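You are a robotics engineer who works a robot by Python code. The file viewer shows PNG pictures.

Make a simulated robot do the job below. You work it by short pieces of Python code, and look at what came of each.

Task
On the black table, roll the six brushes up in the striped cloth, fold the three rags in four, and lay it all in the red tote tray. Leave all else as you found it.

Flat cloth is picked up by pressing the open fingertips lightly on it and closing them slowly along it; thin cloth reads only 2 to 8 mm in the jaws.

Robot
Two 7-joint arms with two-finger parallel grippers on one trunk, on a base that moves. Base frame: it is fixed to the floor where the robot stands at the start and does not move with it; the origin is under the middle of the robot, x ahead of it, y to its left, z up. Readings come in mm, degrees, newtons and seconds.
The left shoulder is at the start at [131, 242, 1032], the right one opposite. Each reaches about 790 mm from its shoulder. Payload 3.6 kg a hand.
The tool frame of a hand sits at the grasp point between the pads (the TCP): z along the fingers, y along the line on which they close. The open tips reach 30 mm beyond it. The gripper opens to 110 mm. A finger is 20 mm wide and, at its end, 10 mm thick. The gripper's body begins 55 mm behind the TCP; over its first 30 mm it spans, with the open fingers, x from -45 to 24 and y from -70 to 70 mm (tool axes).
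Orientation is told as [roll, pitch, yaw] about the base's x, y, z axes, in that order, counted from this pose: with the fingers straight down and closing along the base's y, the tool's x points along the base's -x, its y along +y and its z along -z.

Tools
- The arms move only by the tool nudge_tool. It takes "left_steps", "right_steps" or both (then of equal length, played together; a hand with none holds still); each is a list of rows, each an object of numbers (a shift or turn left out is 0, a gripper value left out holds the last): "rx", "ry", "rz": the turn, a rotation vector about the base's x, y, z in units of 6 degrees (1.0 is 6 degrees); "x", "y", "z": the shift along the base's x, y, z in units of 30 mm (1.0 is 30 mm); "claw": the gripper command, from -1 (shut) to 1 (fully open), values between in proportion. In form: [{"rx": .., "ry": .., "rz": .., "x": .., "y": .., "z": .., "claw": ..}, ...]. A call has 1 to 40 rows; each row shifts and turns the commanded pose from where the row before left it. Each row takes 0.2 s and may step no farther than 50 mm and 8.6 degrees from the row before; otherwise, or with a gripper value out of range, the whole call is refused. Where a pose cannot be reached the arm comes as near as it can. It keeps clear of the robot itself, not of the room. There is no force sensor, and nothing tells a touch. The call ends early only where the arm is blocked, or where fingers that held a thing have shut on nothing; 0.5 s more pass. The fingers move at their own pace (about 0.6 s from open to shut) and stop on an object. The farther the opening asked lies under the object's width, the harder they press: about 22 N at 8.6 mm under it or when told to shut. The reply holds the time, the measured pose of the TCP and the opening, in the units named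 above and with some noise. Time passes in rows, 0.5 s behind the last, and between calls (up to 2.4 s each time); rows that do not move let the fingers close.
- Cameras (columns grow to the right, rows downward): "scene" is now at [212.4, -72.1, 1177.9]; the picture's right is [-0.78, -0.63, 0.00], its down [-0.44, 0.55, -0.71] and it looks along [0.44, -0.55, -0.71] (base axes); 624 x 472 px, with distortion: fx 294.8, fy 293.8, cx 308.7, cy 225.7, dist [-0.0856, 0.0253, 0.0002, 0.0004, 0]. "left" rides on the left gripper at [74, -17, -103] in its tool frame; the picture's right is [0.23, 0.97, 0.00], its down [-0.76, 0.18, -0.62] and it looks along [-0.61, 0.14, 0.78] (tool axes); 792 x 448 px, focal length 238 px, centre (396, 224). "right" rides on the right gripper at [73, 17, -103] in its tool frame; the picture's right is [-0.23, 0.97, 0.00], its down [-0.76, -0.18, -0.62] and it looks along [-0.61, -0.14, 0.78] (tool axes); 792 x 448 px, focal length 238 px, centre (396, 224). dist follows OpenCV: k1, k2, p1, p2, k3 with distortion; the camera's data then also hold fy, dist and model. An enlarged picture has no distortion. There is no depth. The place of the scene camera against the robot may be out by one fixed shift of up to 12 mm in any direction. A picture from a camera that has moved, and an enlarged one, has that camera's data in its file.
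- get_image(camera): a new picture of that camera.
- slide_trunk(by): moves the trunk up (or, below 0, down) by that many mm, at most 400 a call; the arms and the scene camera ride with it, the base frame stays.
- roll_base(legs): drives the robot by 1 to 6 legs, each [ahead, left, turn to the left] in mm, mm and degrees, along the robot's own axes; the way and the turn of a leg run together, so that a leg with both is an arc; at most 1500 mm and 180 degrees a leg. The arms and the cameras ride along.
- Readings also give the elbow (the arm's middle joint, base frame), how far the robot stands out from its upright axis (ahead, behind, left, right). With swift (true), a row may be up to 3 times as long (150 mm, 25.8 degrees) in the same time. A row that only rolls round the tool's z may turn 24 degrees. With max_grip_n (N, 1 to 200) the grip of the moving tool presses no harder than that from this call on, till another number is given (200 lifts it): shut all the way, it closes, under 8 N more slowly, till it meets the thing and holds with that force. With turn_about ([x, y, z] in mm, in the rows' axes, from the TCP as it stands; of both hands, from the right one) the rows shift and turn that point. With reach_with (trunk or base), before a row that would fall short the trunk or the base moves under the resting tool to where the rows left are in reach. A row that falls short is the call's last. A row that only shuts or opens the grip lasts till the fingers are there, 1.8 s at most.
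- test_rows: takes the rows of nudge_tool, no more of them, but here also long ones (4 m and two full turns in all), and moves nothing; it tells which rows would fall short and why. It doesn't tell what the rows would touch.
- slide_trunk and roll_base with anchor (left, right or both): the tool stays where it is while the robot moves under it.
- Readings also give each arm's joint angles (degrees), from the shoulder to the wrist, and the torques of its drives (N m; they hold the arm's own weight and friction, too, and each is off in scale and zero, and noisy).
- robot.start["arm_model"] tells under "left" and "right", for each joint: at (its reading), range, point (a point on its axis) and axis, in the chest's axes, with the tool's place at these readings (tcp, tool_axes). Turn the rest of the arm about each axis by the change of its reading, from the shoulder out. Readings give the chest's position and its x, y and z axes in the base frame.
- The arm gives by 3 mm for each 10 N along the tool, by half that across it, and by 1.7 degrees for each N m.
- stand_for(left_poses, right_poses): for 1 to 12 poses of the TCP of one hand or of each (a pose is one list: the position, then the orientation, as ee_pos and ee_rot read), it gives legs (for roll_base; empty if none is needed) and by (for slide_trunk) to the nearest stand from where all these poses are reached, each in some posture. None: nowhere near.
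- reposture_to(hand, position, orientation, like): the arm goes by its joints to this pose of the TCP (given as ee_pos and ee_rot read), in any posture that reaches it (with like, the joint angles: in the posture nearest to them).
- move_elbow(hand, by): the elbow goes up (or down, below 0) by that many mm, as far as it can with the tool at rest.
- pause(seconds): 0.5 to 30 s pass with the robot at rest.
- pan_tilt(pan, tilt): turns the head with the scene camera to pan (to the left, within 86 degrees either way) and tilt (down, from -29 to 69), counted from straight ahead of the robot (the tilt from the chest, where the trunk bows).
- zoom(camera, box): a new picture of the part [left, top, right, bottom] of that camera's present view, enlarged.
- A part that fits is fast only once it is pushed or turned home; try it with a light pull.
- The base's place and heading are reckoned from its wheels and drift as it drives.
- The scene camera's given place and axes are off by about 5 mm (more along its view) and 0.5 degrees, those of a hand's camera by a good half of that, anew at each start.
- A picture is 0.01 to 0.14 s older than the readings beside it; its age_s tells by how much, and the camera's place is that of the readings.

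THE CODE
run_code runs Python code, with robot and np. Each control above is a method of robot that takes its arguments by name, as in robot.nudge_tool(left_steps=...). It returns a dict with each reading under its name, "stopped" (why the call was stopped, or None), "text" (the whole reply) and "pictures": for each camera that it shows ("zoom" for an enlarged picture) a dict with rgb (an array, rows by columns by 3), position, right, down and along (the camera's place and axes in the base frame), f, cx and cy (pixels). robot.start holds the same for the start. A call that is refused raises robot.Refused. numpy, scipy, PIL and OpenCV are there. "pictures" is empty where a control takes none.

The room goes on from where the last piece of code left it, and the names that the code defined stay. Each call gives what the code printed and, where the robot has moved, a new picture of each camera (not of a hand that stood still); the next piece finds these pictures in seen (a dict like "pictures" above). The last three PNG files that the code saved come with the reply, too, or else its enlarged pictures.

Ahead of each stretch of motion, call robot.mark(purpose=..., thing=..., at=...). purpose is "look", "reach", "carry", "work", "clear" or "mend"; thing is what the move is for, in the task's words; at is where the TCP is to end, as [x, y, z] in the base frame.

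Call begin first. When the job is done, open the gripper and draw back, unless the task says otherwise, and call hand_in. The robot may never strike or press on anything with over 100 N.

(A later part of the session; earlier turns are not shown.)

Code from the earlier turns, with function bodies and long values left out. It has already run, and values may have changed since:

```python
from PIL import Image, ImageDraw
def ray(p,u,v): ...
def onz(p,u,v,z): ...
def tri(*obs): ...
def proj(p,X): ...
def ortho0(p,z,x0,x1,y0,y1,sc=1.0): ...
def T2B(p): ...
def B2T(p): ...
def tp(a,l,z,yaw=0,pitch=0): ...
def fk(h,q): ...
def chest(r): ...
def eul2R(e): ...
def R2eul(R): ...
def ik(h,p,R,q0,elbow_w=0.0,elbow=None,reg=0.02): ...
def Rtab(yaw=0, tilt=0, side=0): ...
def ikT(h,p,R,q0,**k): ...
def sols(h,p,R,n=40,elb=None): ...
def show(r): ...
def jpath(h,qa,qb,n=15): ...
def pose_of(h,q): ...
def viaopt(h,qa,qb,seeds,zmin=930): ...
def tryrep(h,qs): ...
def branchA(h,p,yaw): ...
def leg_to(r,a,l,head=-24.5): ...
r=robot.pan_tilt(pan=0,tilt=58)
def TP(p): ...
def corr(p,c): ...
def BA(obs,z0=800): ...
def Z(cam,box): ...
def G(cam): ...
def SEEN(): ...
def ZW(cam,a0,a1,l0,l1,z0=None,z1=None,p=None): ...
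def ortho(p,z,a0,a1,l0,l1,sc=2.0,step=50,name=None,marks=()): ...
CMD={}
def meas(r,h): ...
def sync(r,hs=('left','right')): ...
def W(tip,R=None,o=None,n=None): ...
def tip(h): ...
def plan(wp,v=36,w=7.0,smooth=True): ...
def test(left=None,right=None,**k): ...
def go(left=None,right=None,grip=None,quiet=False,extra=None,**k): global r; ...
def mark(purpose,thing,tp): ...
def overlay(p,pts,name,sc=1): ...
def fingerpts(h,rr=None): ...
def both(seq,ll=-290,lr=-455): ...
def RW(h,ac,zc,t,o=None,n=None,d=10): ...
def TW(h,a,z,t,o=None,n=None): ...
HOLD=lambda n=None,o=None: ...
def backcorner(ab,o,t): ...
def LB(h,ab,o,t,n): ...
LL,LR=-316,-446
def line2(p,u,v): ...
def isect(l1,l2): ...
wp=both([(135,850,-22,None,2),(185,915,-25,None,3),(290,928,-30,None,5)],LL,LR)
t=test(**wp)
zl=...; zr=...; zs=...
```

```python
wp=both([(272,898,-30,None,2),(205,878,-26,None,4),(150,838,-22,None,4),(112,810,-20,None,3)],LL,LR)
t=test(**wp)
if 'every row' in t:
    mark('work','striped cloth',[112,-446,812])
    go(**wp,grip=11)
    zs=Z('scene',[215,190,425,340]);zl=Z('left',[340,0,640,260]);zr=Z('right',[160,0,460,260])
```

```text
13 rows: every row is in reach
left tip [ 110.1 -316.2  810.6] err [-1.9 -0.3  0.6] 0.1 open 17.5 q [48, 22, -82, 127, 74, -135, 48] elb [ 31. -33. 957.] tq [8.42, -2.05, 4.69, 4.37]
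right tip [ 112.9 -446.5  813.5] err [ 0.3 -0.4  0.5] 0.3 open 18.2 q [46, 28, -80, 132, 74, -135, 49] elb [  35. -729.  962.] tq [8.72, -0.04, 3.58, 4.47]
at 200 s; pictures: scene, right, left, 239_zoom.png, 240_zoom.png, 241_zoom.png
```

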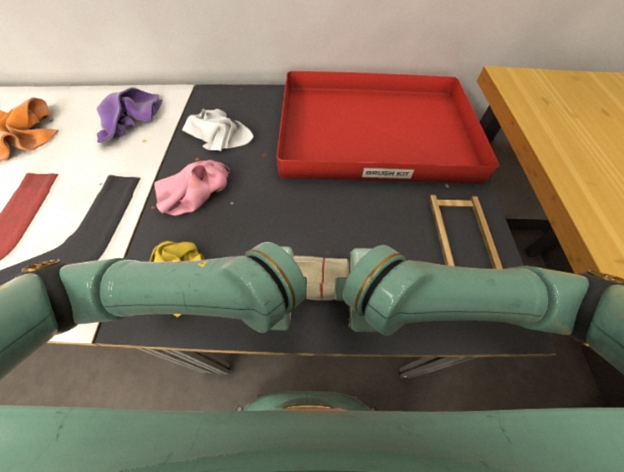

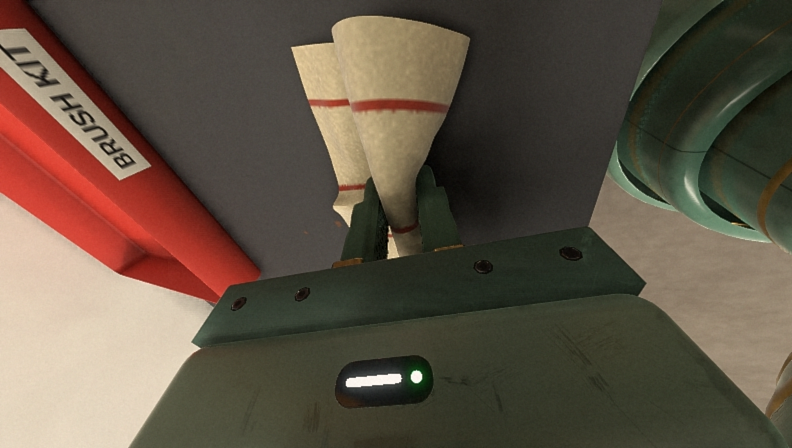

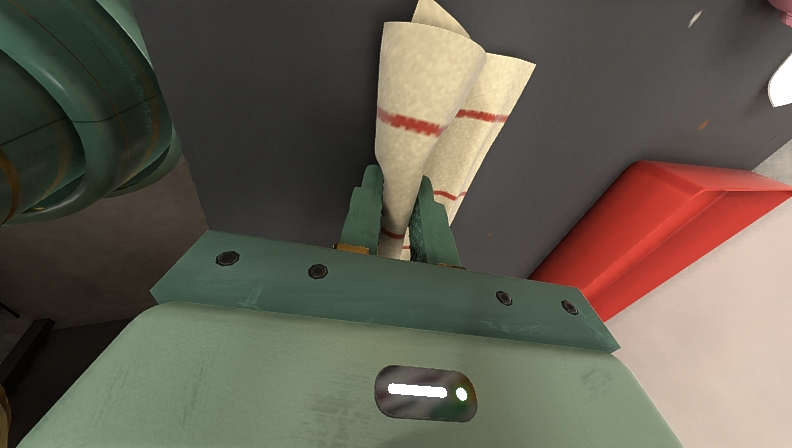

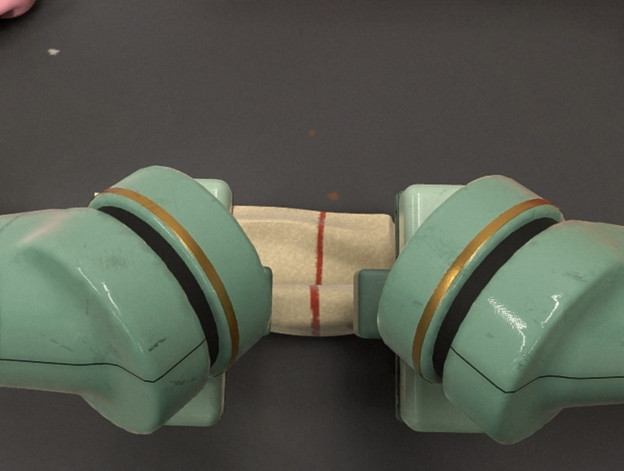

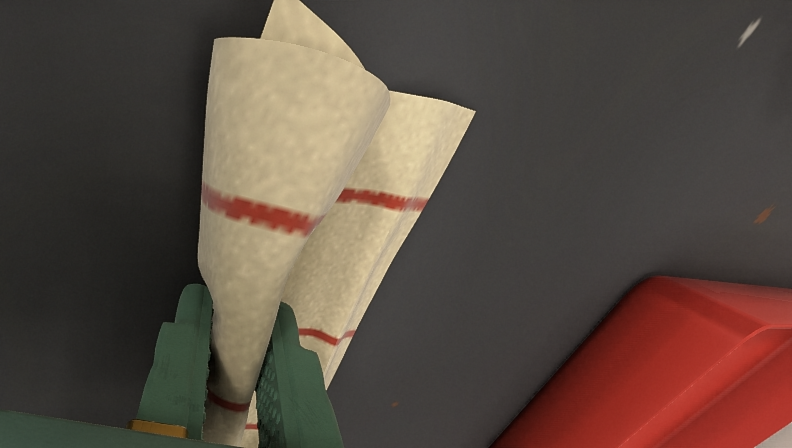

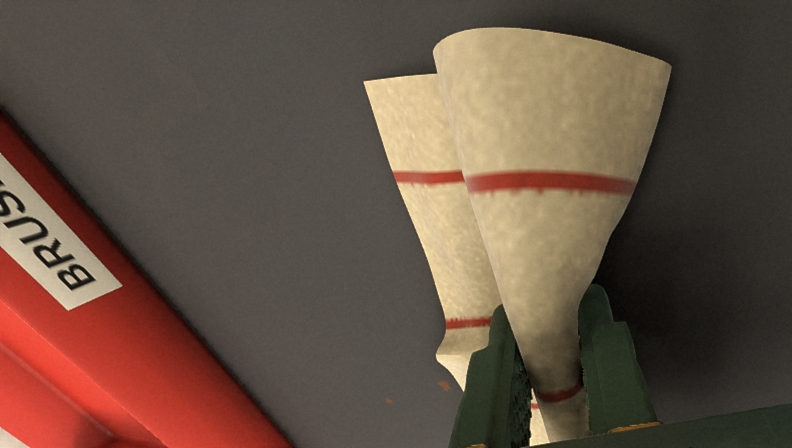

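```python
for h in CMD: CMD[h][2]=18
mark('clear','striped cloth',[100,-446,850])
go(**both([(101,813,-16,46,4),(94,852,-8,46,3)],LL,LR),grip=200,quiet=True)
mark('reach','striped cloth',[165,-452,840])
go(**both([(130,858,-3,34,2),(162,838,0,26,3)],-300,-452))
zs=Z('scene',[215,210,425,340]);zl=Z('left',[200,0,560,260]);zr=Z('right',[240,0,600,260])
ortho(zr,803,50,230,-560,-350,3,name='c.png',step=20);ortho(zl,800,50,230,-400,-190,3,name='b.png',step=20);Image.fromarray(zs['rgb']).save('a.png')
```

```text
left tip [ 161.1 -300.3  838.4] err [-1.  -0.3  0.4] 0.4 open 25.5 q [55, 21, -66, 112, 106, -138, 37] elb [ 65. -36. 988.] tq [11.62, -0.98, 5.45, 4.01]
right tip [ 163.  -452.   841.9] err [0.5 0.  0.9] 0.1 open 26.2 q [56, 26, -66, 115, 106, -135, 37] elb [  77. -721.  998.] tq [11.35, 0.47, 4.36, 3.66]
at 203 s; pictures: scene, right, left, c.png, b.png, a.png
```

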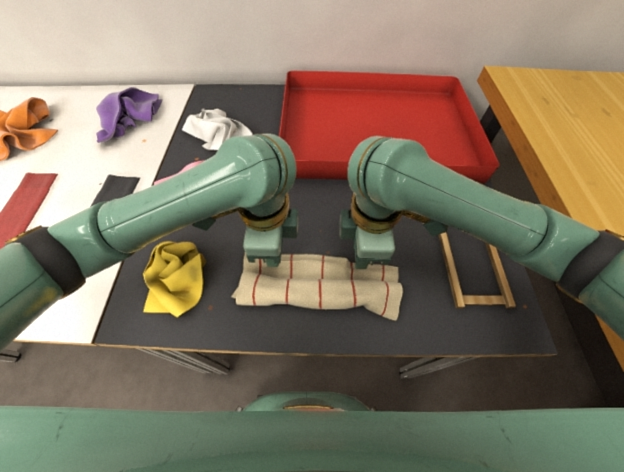

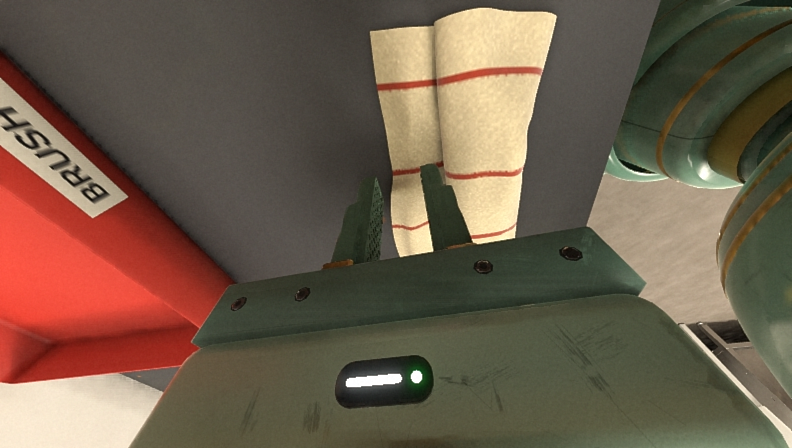

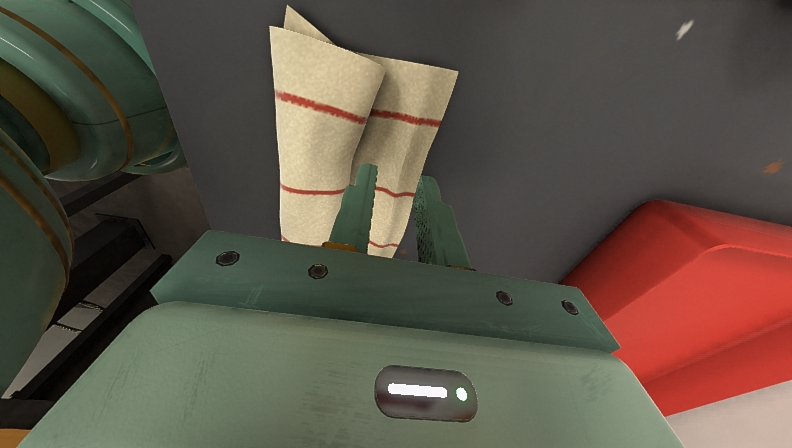

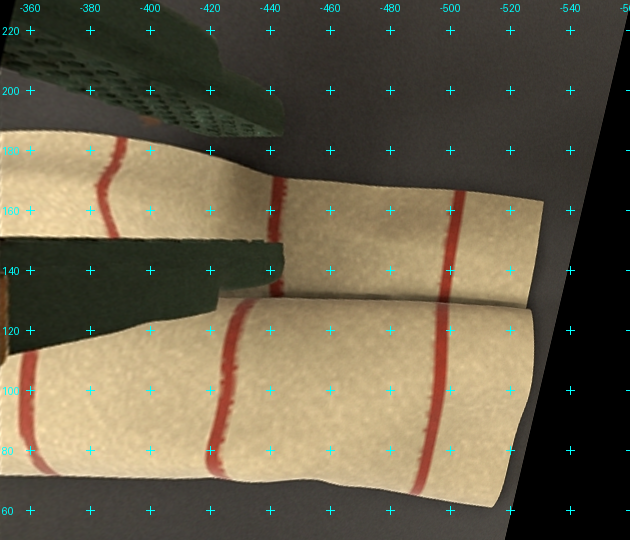

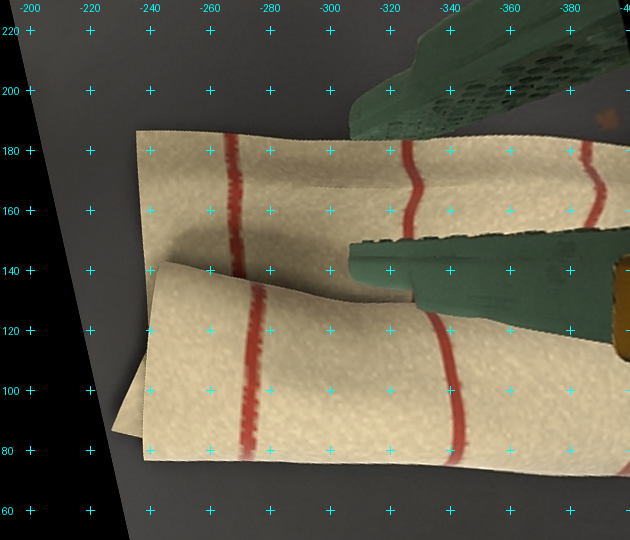

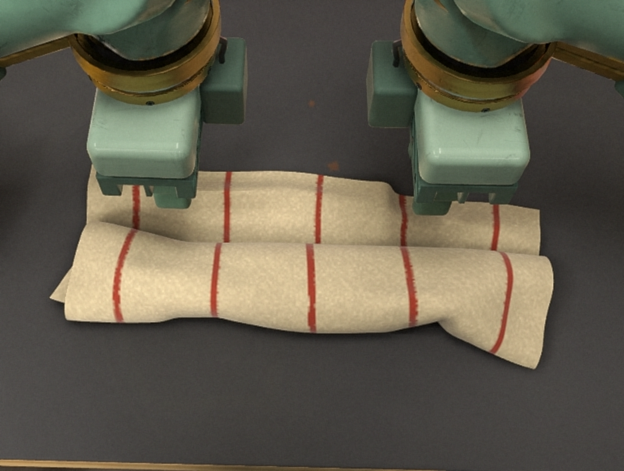

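```python
LL,LR=-300,-458
mark('reach','striped cloth',[154,-458,800])
go(left=[TW('left',165,812,0,25,2),TW('left',165,797,0,25,3)],right=[TW('right',153,812,0,23,2),TW('right',153,797,0,23,3)])
mark('work','striped cloth',[146,-458,800])
go(left=[TW('left',157,797,0,4,6),HOLD(2,0)],right=[TW('right',147,797,0,4,6),HOLD(2,0)],smooth=False)
zs=Z('scene',[215,210,425,340]);zl=Z('left',[200,0,560,260]);zr=Z('right',[240,0,600,260])
```

```text
left tip [ 163.5 -300.6  798.7] err [-1.6 -0.6  1.7] 0.5 open 25.5 q [48, 20, -64, 107, 95, -133, 28] elb [ 42. -43. 963.] tq [9.46, -1.38, 4.15, 4.19]
right tip [ 154.3 -458.   802.8] err [ 0.8 -0.   2.8] 0.1 open 23.2 q [48, 26, -64, 114, 96, -132, 31] elb [  48. -722.  969.] tq [9.34, 0.56, 3.42, 3.31]
left tip [ 156.4 -299.7  798.8] err [-0.6  0.4  1.8] 0.2 open 2.3 q [48, 20, -65, 109, 95, -133, 29] elb [ 40. -40. 962.] tq [9.02, -1.12, 3.97, 3.73]
right tip [ 149.  -458.3  802.7] err [ 1.4 -0.3  2.7] 0.2 open 2.3 q [48, 27, -65, 115, 96, -132, 32] elb [  46. -724.  969.] tq [9.18, 0.45, 3.18, 3.51]
at 207 s; pictures: scene, right, left, 251_zoom.png, 252_zoom.png, 253_zoom.png
```

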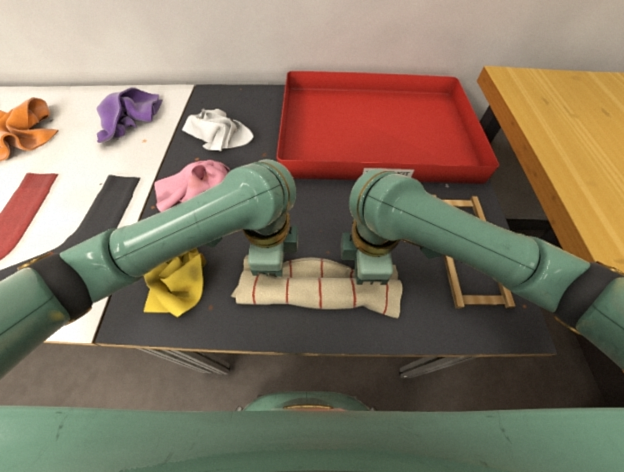

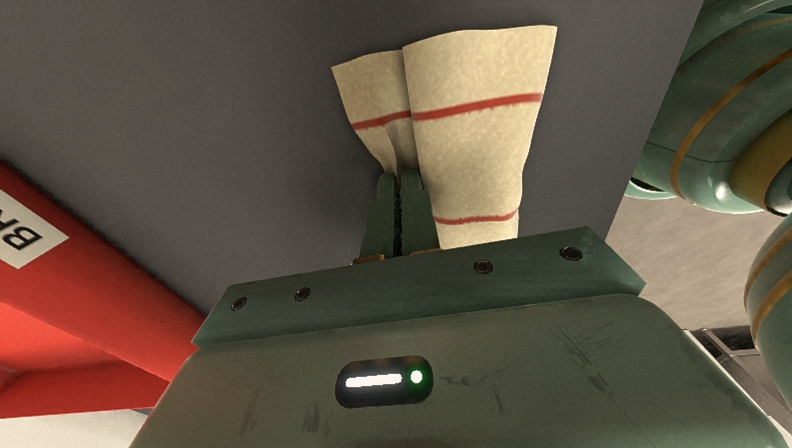

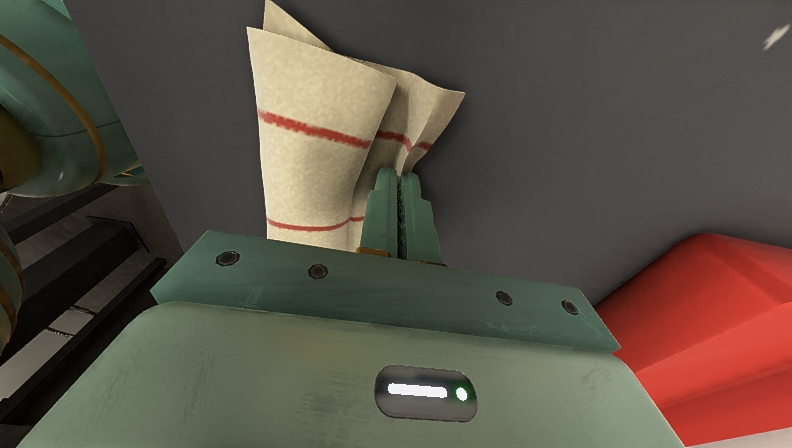

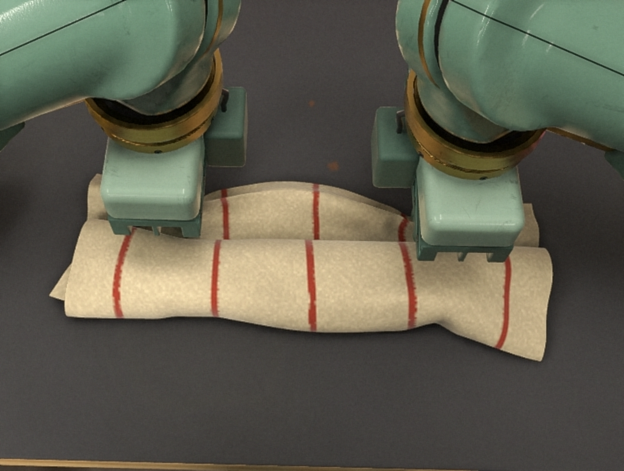

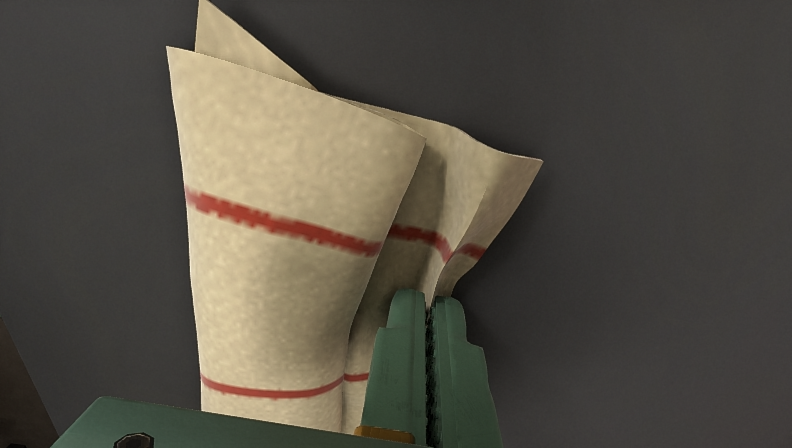

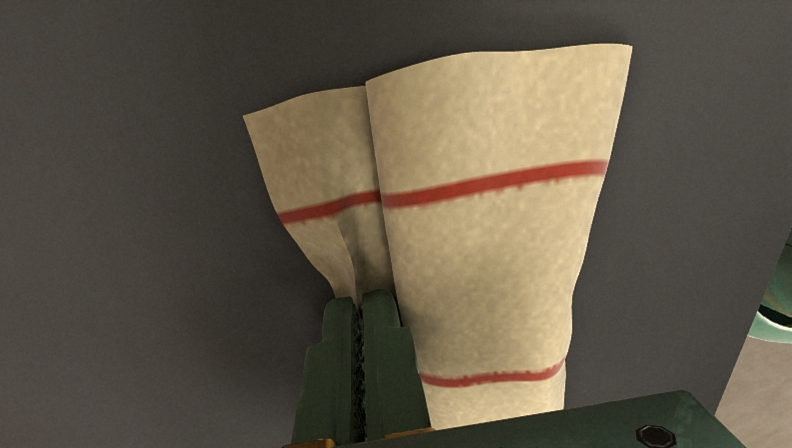

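```python
wp=both([(160,803,0,None,2),(200,806,0,None,3),(194,830,0,None,3),(162,845,0,None,3),(128,840,0,None,3)],LL,LR)
wp['left'][0]['tip'][0]=168
mark('work','striped cloth',[128,-458,843])
go(**wp)
zs=Z('scene',[215,210,425,340]);zl=Z('left',[220,0,580,260]);zr=Z('right',[220,0,580,260])
```

```text
left tip [ 127.2 -300.   840.7] err [-0.9  0.   0.7] 0.2 open 2.3 q [55, 23, -70, 119, 107, -137, 44] elb [ 62. -27. 990.] tq [10.87, -1.71, 5.36, 3.6]
right tip [ 129.  -457.9  843.9] err [0.5 0.2 0.9] 0.1 open 2.3 q [55, 29, -69, 123, 107, -136, 44] elb [  69. -733.  997.] tq [10.44, -0.07, 4.04, 3.56]
at 211 s; pictures: scene, right, left, 256_zoom.png, 257_zoom.png, 258_zoom.png
```

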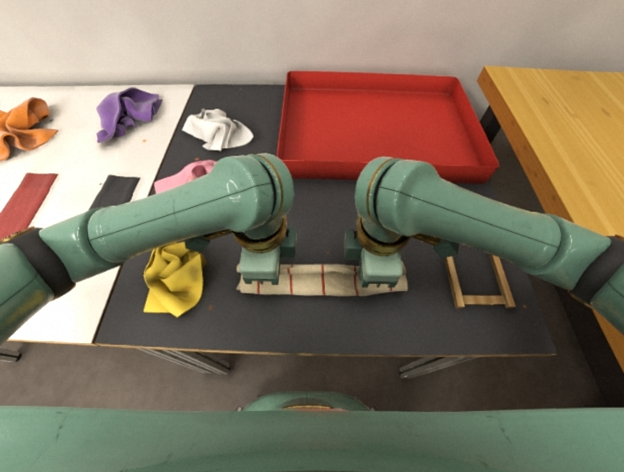

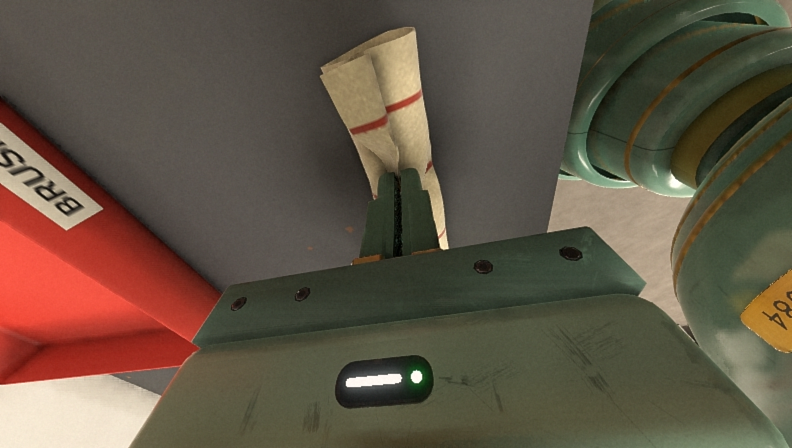

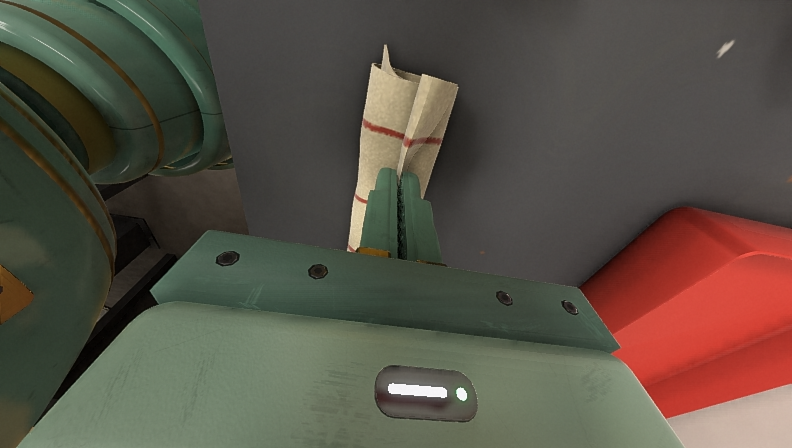

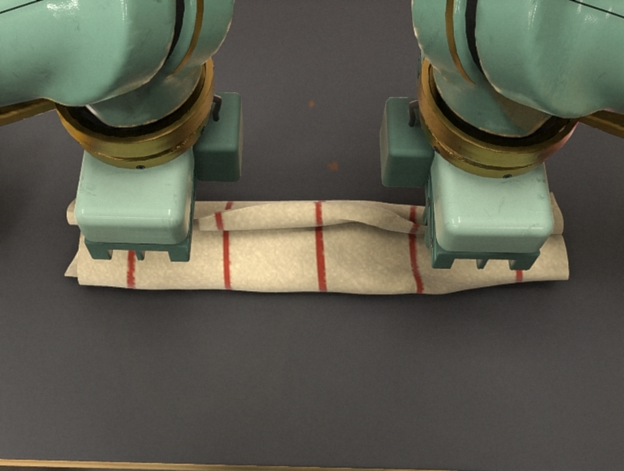

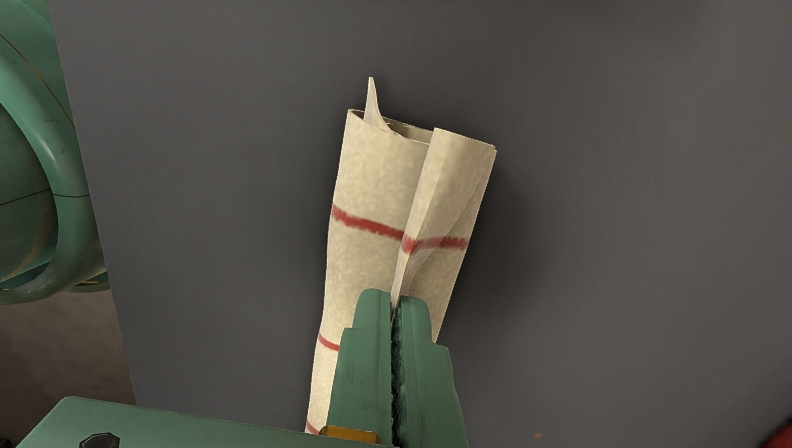

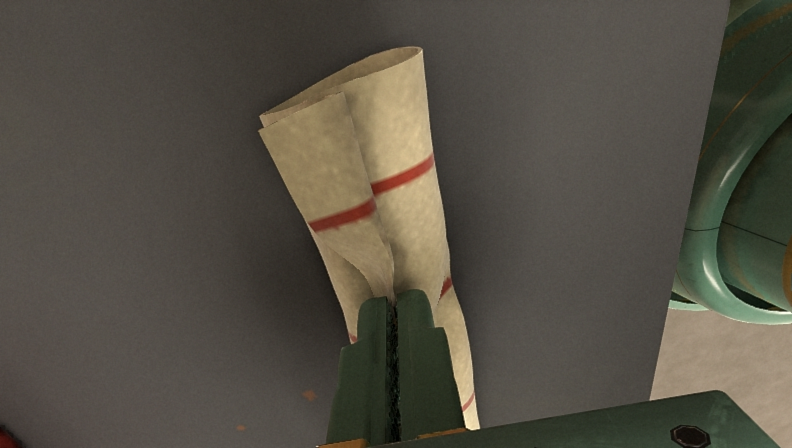

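```python
mark('work','striped cloth',[86,-458,833])
go(**both([(104,837,2,None,3),(86,830,5,None,3)],LL,LR))
for h in CMD: CMD[h][2]=3
mark('clear','striped cloth',[76,-458,855])
go(**both([(80,830,5,22,3),(76,856,3,None,2)],LL,LR),quiet=True)
LL,LR=-322,-446
mark('reach','roll',[108,-446,856])
go(**both([(108,858,0,68,3)],LL,LR))
zs=Z('scene',[215,210,425,340]);zl=Z('left',[220,0,580,260]);zr=Z('right',[220,0,580,260])
ortho(zr,815,30,200,-560,-350,3,name='c.png',step=20);ortho(zl,812,30,200,-400,-190,3,name='b.png',step=20);Image.fromarray(zs['rgb']).save('a.png')
```

```text
left tip [  85.7 -300.2  830.8] err [-0.4 -0.2  0.8] 0.1 open 2.3 q [54, 24, -73, 122, 110, -137, 48] elb [ 55. -23. 984.] tq [10.22, -0.79, 4.94, 4.03]
right tip [  87.  -457.9  834.4] err [0.6 0.2 1.4] 0.3 open 2.3 q [54, 30, -71, 126, 110, -135, 48] elb [  62. -737.  991.] tq [10.44, -0.18, 3.97, 3.49]
left tip [ 107.5 -321.9  859.2] err [-0.5 -0.   1.2] 0.3 open 67.6 q [60, 20, -74, 121, 112, -139, 53] elb [  82.  -44. 1005.] tq [10.1, -1.32, 5.57, 3.55]
right tip [ 109.7 -446.1  862.2] err [ 1.3 -0.   1.2] 0.2 open 67.6 q [60, 27, -72, 126, 112, -137, 52] elb [  84. -724. 1010.] tq [10.92, 0.03, 4.36, 2.97]
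at 215 s; pictures: scene, right, left, c.png, b.png, a.png
```

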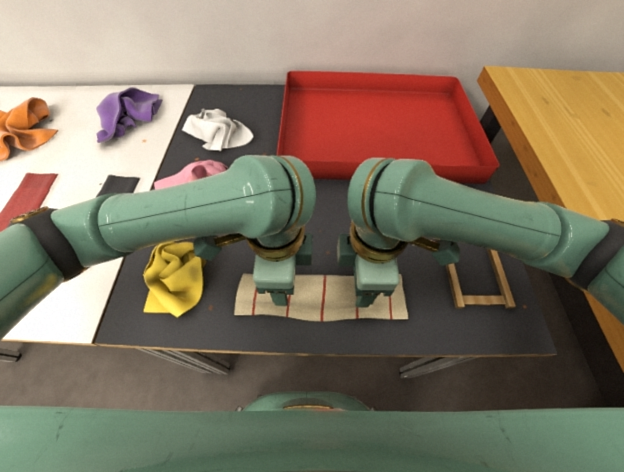

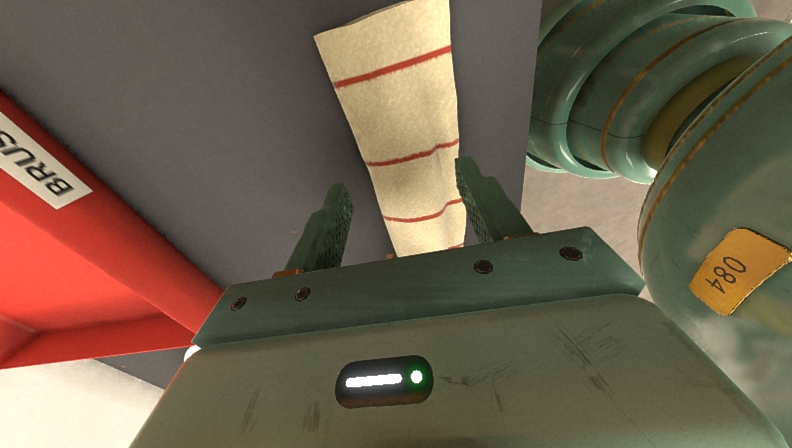

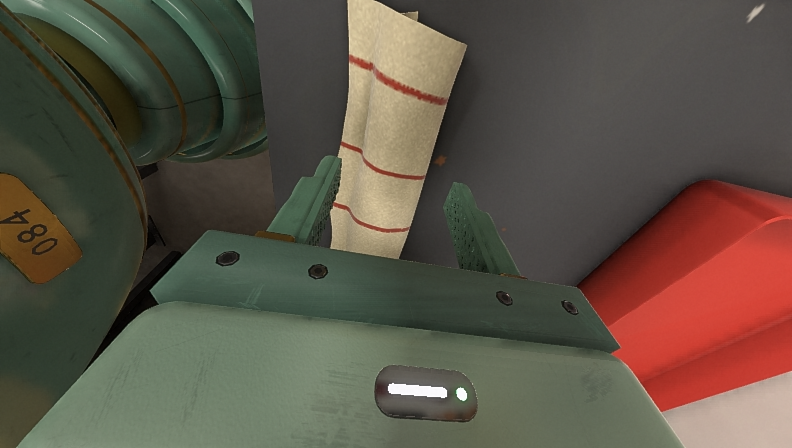

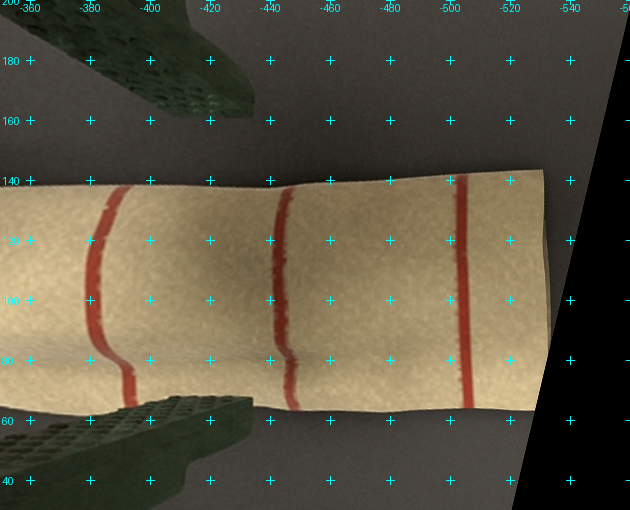

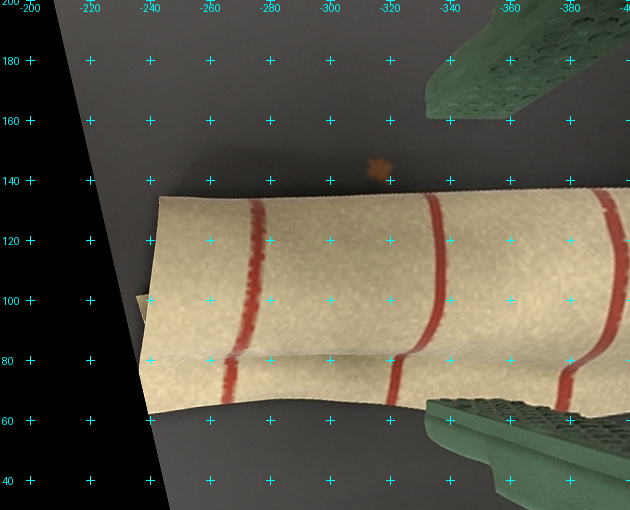

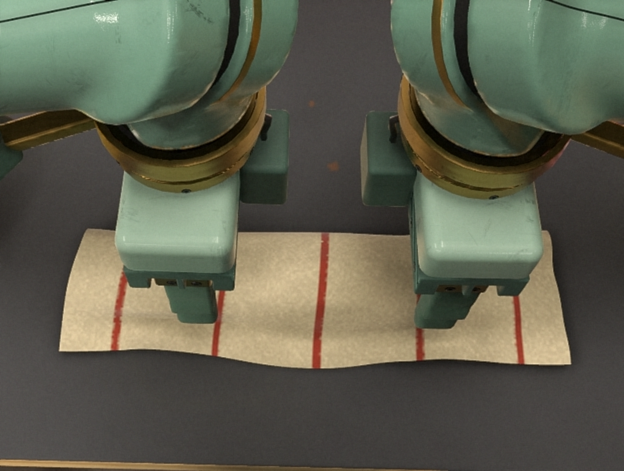

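```python
for h in ('left','right'):
    p=G(h);overlay(p,[[a,-370,z] for a in(-225,-175,-125,-75,-25) for z in (700,750,800,850,900)],f'{h}.png',2)
for a,t in [(430,-20),(480,-25),(520,-35),(560,-40),(590,-45)]:
    print(a,t);test(**both([(a-60,900,t,None,None),(a,815,t,None,None)],-400,-524))
```

```text
430 -20
11 rows: every row is in reach
480 -25
13 rows: left hand would fall short: row 12, 13 (row 12: joint 2 at its end (1 is at the shoulder); short by 9.0 mm and 0.0 degrees; the last pose is in reach with the trunk moved by -150.0 mm; with reach_with the robot looks for a place from which the rows are in reach)
520 -35
14 rows: left hand would fall short: row 13, 14 (row 13: joint 2 at its end (1 is at the shoulder); short by 25.0 mm and 0.0 degrees; the last pose is in reach with the trunk moved by -200.0 mm; with reach_with the robot looks for a place from which the rows are in reach)
560 -40
15 rows: left hand would fall short: row 13, 14, 15 (row 13: joint 2 at its end (1 is at the shoulder); short by 19.0 mm and 0.0 degrees; the last pose is in reach with the trunk moved by -250.0 mm; with reach_with the robot looks for a place from which the rows are in reach)
right hand would fall short: row 15 (row 15: the arm is stretched; short by 8.0 mm and 0.0 degrees; the last pose is in reach with the trunk moved by -100.0 mm; with reach_with the robot looks for a place from which the rows are in reach)
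590 -45
15 rows: left hand would fall short: row 12, 13, 14, 15 (row 12: joint 2 at its end (1 is at the shoulder); short by 14.0 mm and 1.0 degrees; the last pose is in reach with the trunk moved by -150.0 mm; with reach_with the robot looks for a place from which the rows are in reach)
right hand would fall short: row 15 (row 15: the arm is stretched; short by 36.0 mm and 0.0 degrees; the last pose is in reach with the trunk moved by -150.0 mm; with reach_with the robot looks for a place from which the rows are in reach)
at 215 s; pictures: scene, left.png, right.png
```

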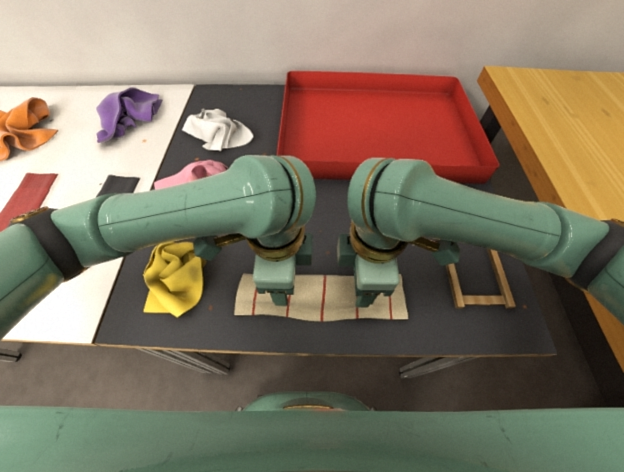

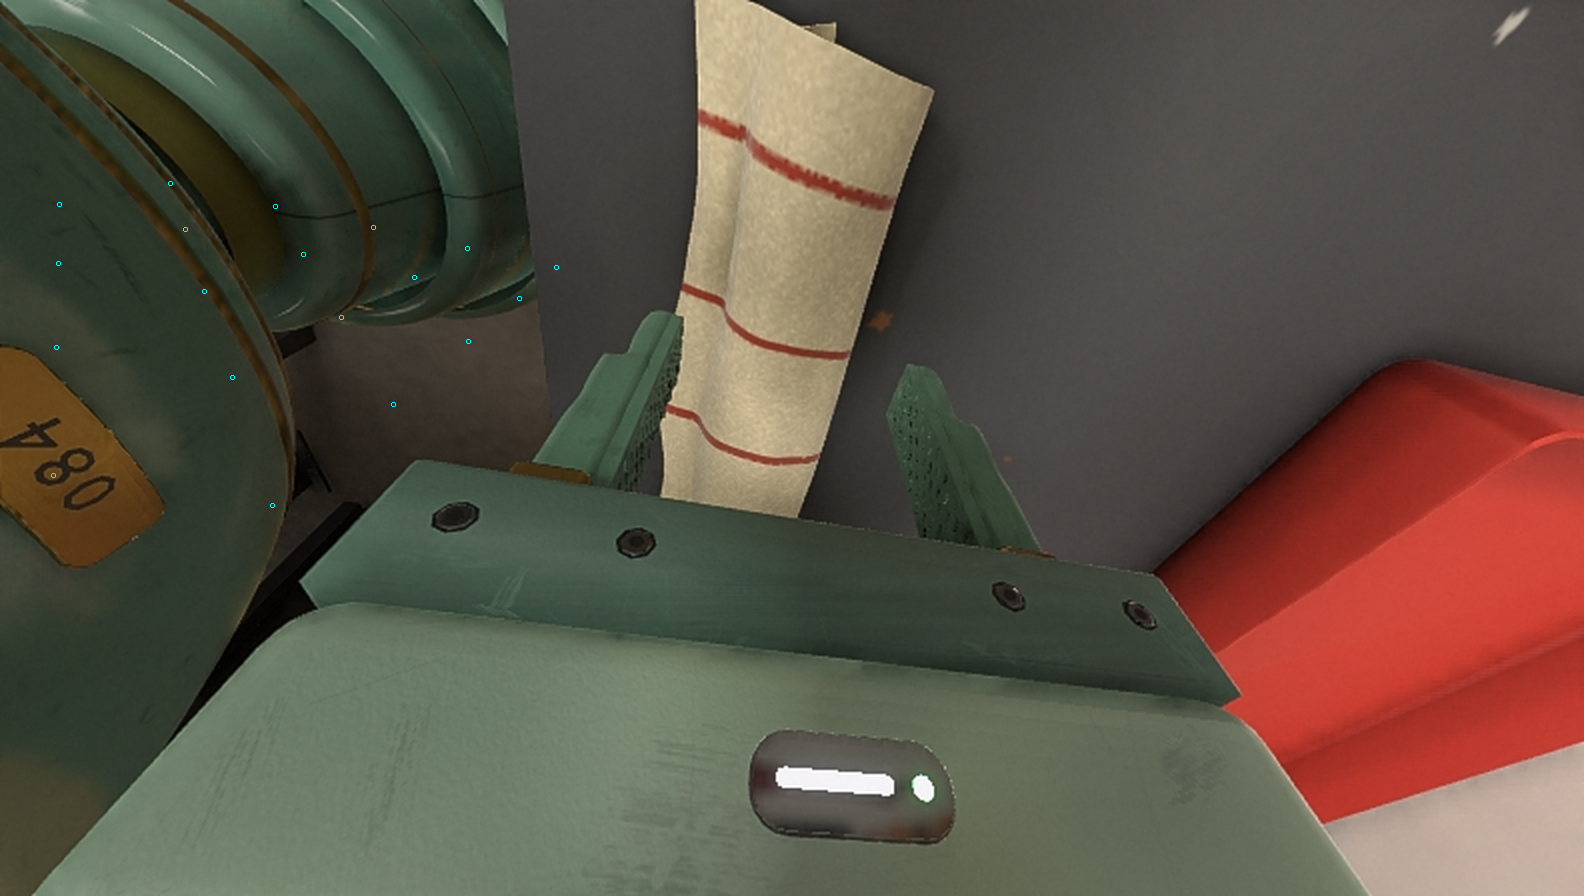

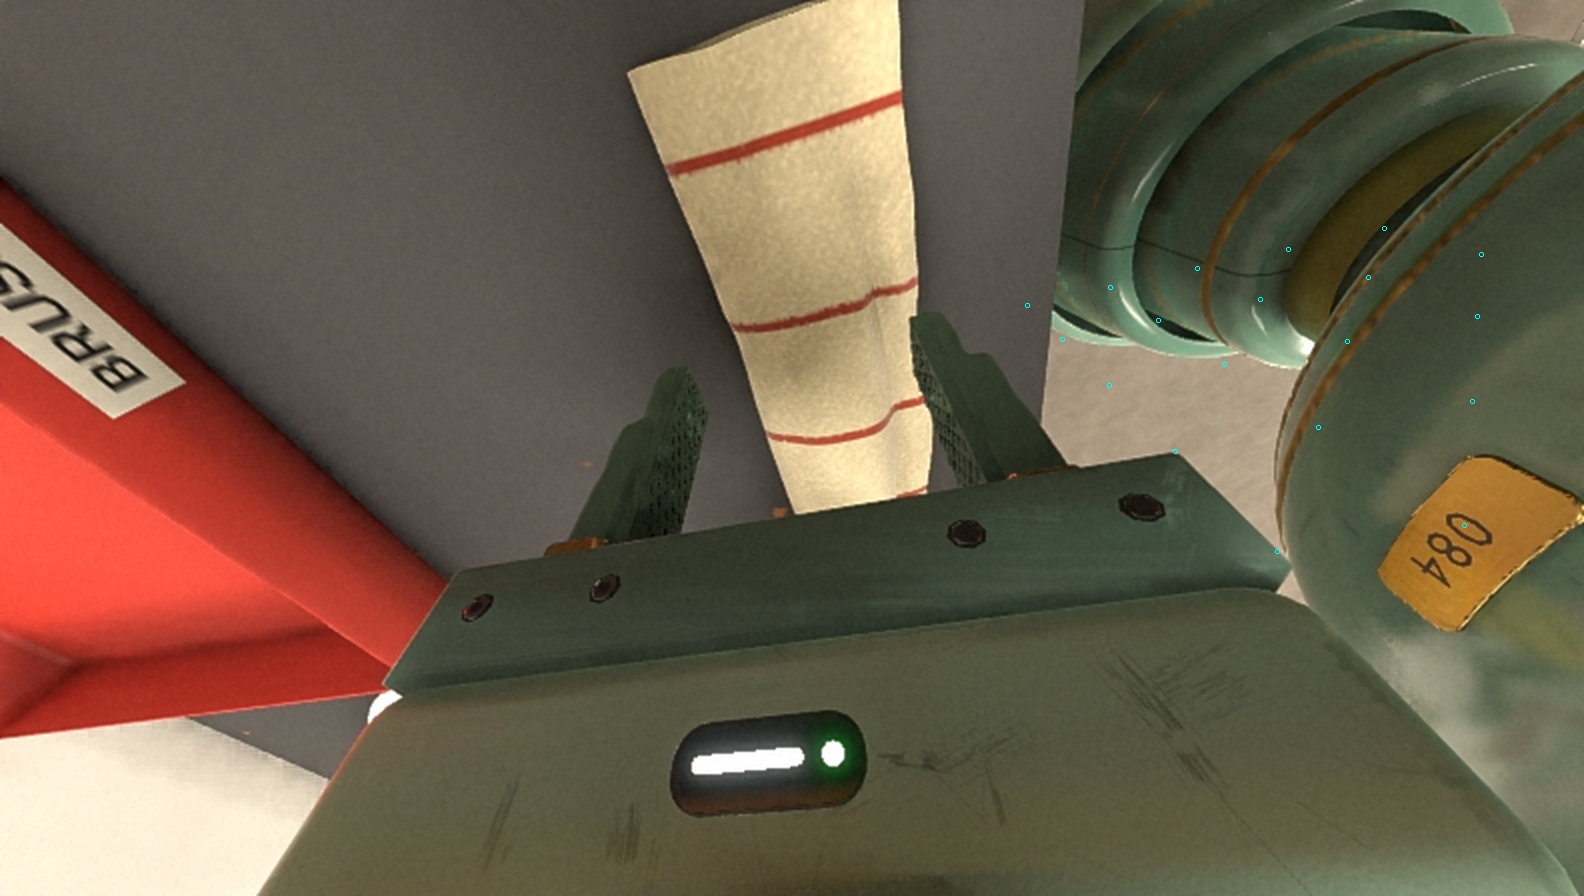

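```python
pl=G('left');pr=G('right')
for a,b in [((281,212),(1290,270)),((368,211),(1208,269)),((441,189),(1137,243)),((480,197),(1105,251))]:
    print(tri((pl,a[0]/2,a[1]/2),(pr,b[0]/2,b[1]/2)))
```

```text
(array([-161.5, -366.2,  716.7]), [2.7, 2.7])
(array([-134.6, -364.9,  691.8]), [2.5, 2.5])
(array([-129.6, -363.8,  625.6]), [1.6, 1.6])
(array([-105.9, -363.4,  625.6]), [2.9, 2.9])
at 215 s; pictures: none, as the robot has not moved
```

```python
test(**both([(400,900,-24,None,None),(470,860,-26,None,None),(468,825,-26,None,None),(458,812,-24,None,None),(452,860,-18,None,None)],-393,-517))
mark('reach','roll',[109,-446,805])
go(**both([(108,830,0,70,2),(108,802,0,70,3)],LL,LR))
go(**both([(110,802,0,40,5),(111,802,0,8,6)],LL,LR),grip=11,smooth=False)
mark('carry','roll',[300,-480,895])
go(left=[TW('left',116,835,-2,None,2),TW('left',200,885,-12,None,4)],right=[TW('right',116,835,-2,None,2),TW('right',200,885,-12,None,4)],grip=11)
zs=Z('scene',[215,170,425,310]);zl=Z('left',[220,0,580,260]);zr=Z('right',[220,0,580,260])
```

```text
16 rows: left hand would fall short: row 12, 13 (row 12: joint 2 at its end (1 is at the shoulder); short by 9.0 mm and 0.0 degrees; the last pose is in reach with the trunk moved by -150.0 mm; with reach_with the robot looks for a place from which the rows are in reach)
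left tip [ 107.7 -321.9  802.8] err [-0.3 -0.   0.8] 0.4 open 70.7 q [48, 19, -71, 116, 98, -137, 42] elb [ 41. -49. 959.] tq [9.34, -2.37, 4.98, 4.55]
right tip [ 109.5 -446.4  805.8] err [ 1.1 -0.4  0.8] 0.1 open 70.7 q [48, 26, -69, 121, 98, -134, 41] elb [  44. -722.  966.] tq [9.67, -0.3, 3.82, 4.26]
left tip [ 110.8 -322.   804. ] err [-0.3  0.1  2. ] 0.3 open 21.7 q [48, 19, -71, 116, 97, -136, 41] elb [ 41. -48. 960.] tq [8.74, -1.99, 4.49, 3.34]
right tip [ 112.7 -446.4  806.6] err [ 1.3 -0.4  1.6] 0.2 open 22.8 q [48, 26, -69, 121, 98, -134, 41] elb [  46. -722.  968.] tq [9.65, 0.0, 3.54, 3.62]
left tip [ 200.1 -322.2  886.1] err [ 0.1 -0.3  1.1] 0.3 open 21.3 q [61, 17, -67, 113, 102, -142, 42] elb [  88.  -56. 1009.] tq [12.16, -2.12, 5.39, 3.73]
right tip [ 202.  -446.4  889.6] err [ 1.6 -0.4  1.7] 0.2 open 21.7 q [61, 25, -65, 119, 103, -139, 41] elb [  93. -715. 1018.] tq [11.9, 0.2, 4.5, 3.37]
at 223 s; pictures: scene, right, left, 281_zoom.png, 282_zoom.png, 283_zoom.png
```

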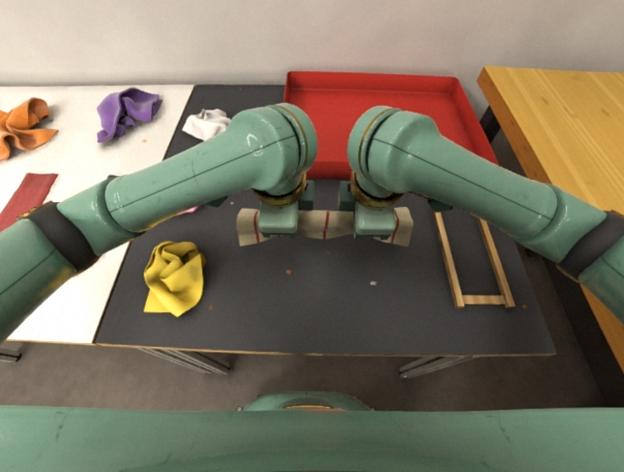

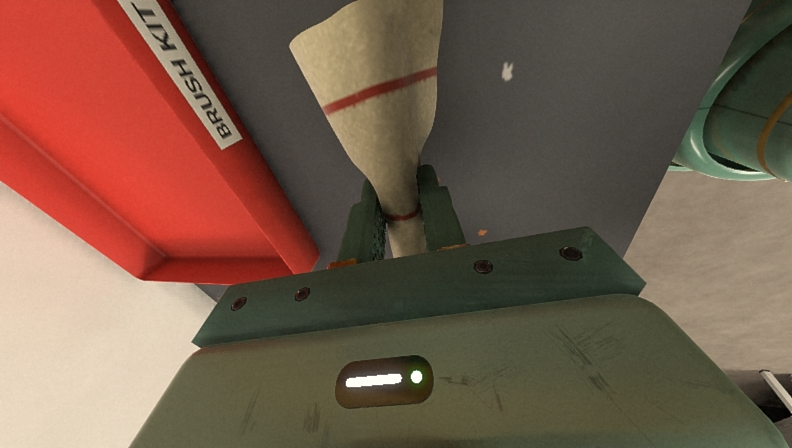

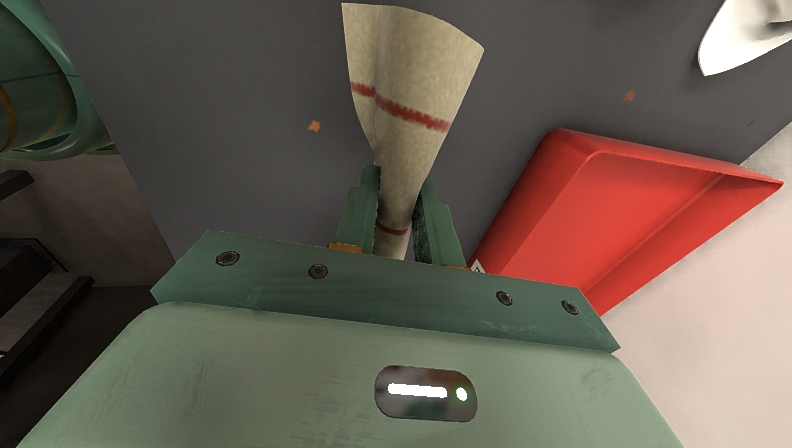

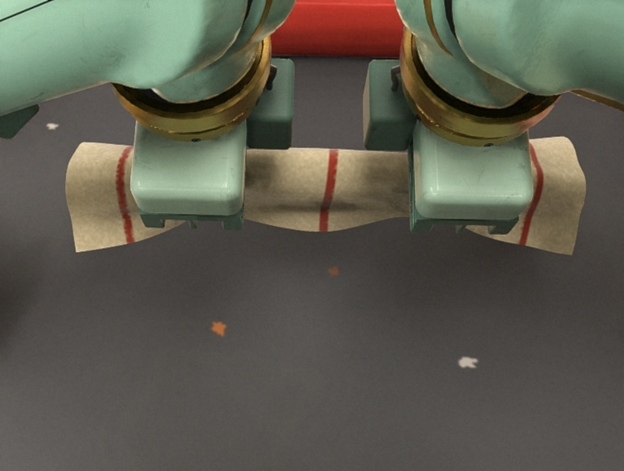

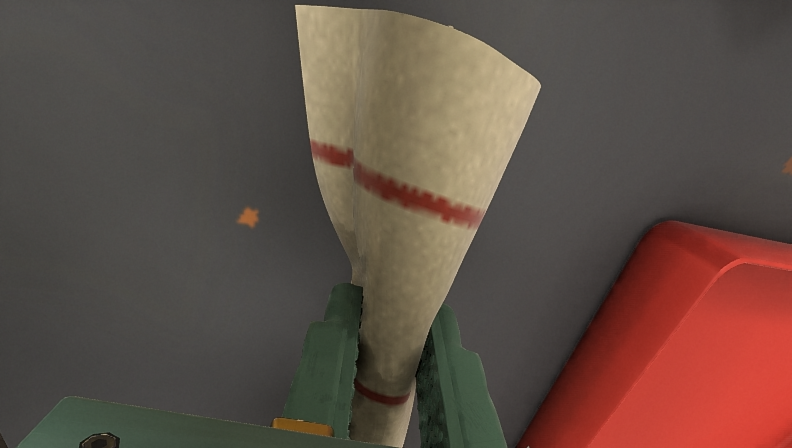

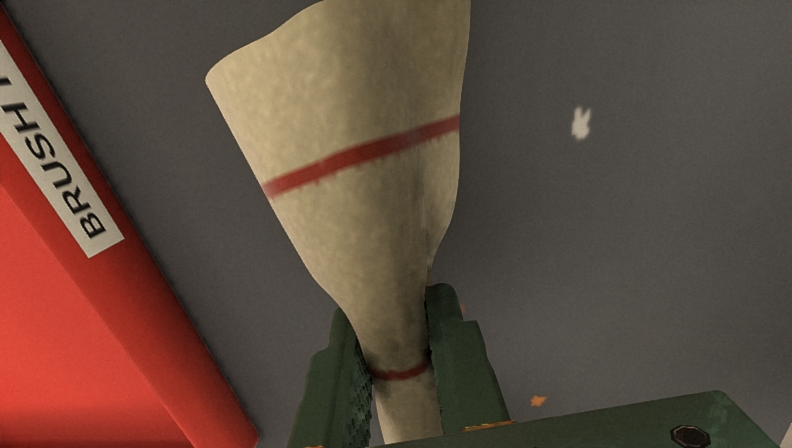

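```python
mark('carry','roll',[470,-517,880])
r=robot.roll_base(legs=[leg_to(r,-170,-372)]);show(r);sync(r)
def LR2(seq,ll,lr): return both(seq,ll,lr)
wp=both([(400,905,-18,None,None),(474,880,-20,None,3),(470,835,-20,None,3)],-400,-524)
wp['left'][0]['tip'][1]=-380;wp['right'][0]['tip'][1]=-504
t=test(**wp)
if 'every row' in t:
    go(**wp,grip=11)
    zs=Z('scene',[270,70,520,240]);zl=Z('left',[220,0,640,260]);zr=Z('right',[160,0,580,260])
```

```text
t 225.4 stopped None
  left T [ 252.  -332.4  915.2] tip [ 258.3 -332.4  885.9] eul [ 12.    0.3 -91.2] open 21.3 q [61, 17, -67, 113, 102, -142, 42] elb [ 152.  -65. 1009.]
  right T [ 251.2 -456.5  917.7] tip [ 257.4 -456.6  888.3] eul [-11.8   0.   88.9] open 21.3 q [61, 25, -65, 119, 103, -139, 41] elb [ 143. -723. 1017.]
  base [-170.3 -370.9] -24.4 chest [-116.9 -372.5 1188.6]
11 rows: every row is in reach
left tip [ 469.5 -399.5  835.4] err [-0.5  0.5  0.4] 0.2 open 21.3 q [71, -10, -60, 43, 59, -92, -16] elb [ 175. -210. 1059.] tq [17.05, -5.04, 3.68, 5.47]
right tip [ 469.9 -524.3  838.3] err [-0.7 -0.2  0.3] 0.2 open 21.3 q [60, 17, -50, 72, 66, -102, -21] elb [ 154. -682. 1014.] tq [15.81, -1.04, 3.72, 4.75]
at 229 s; pictures: scene, right, left, 288_zoom.png, 289_zoom.png, 290_zoom.png
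```

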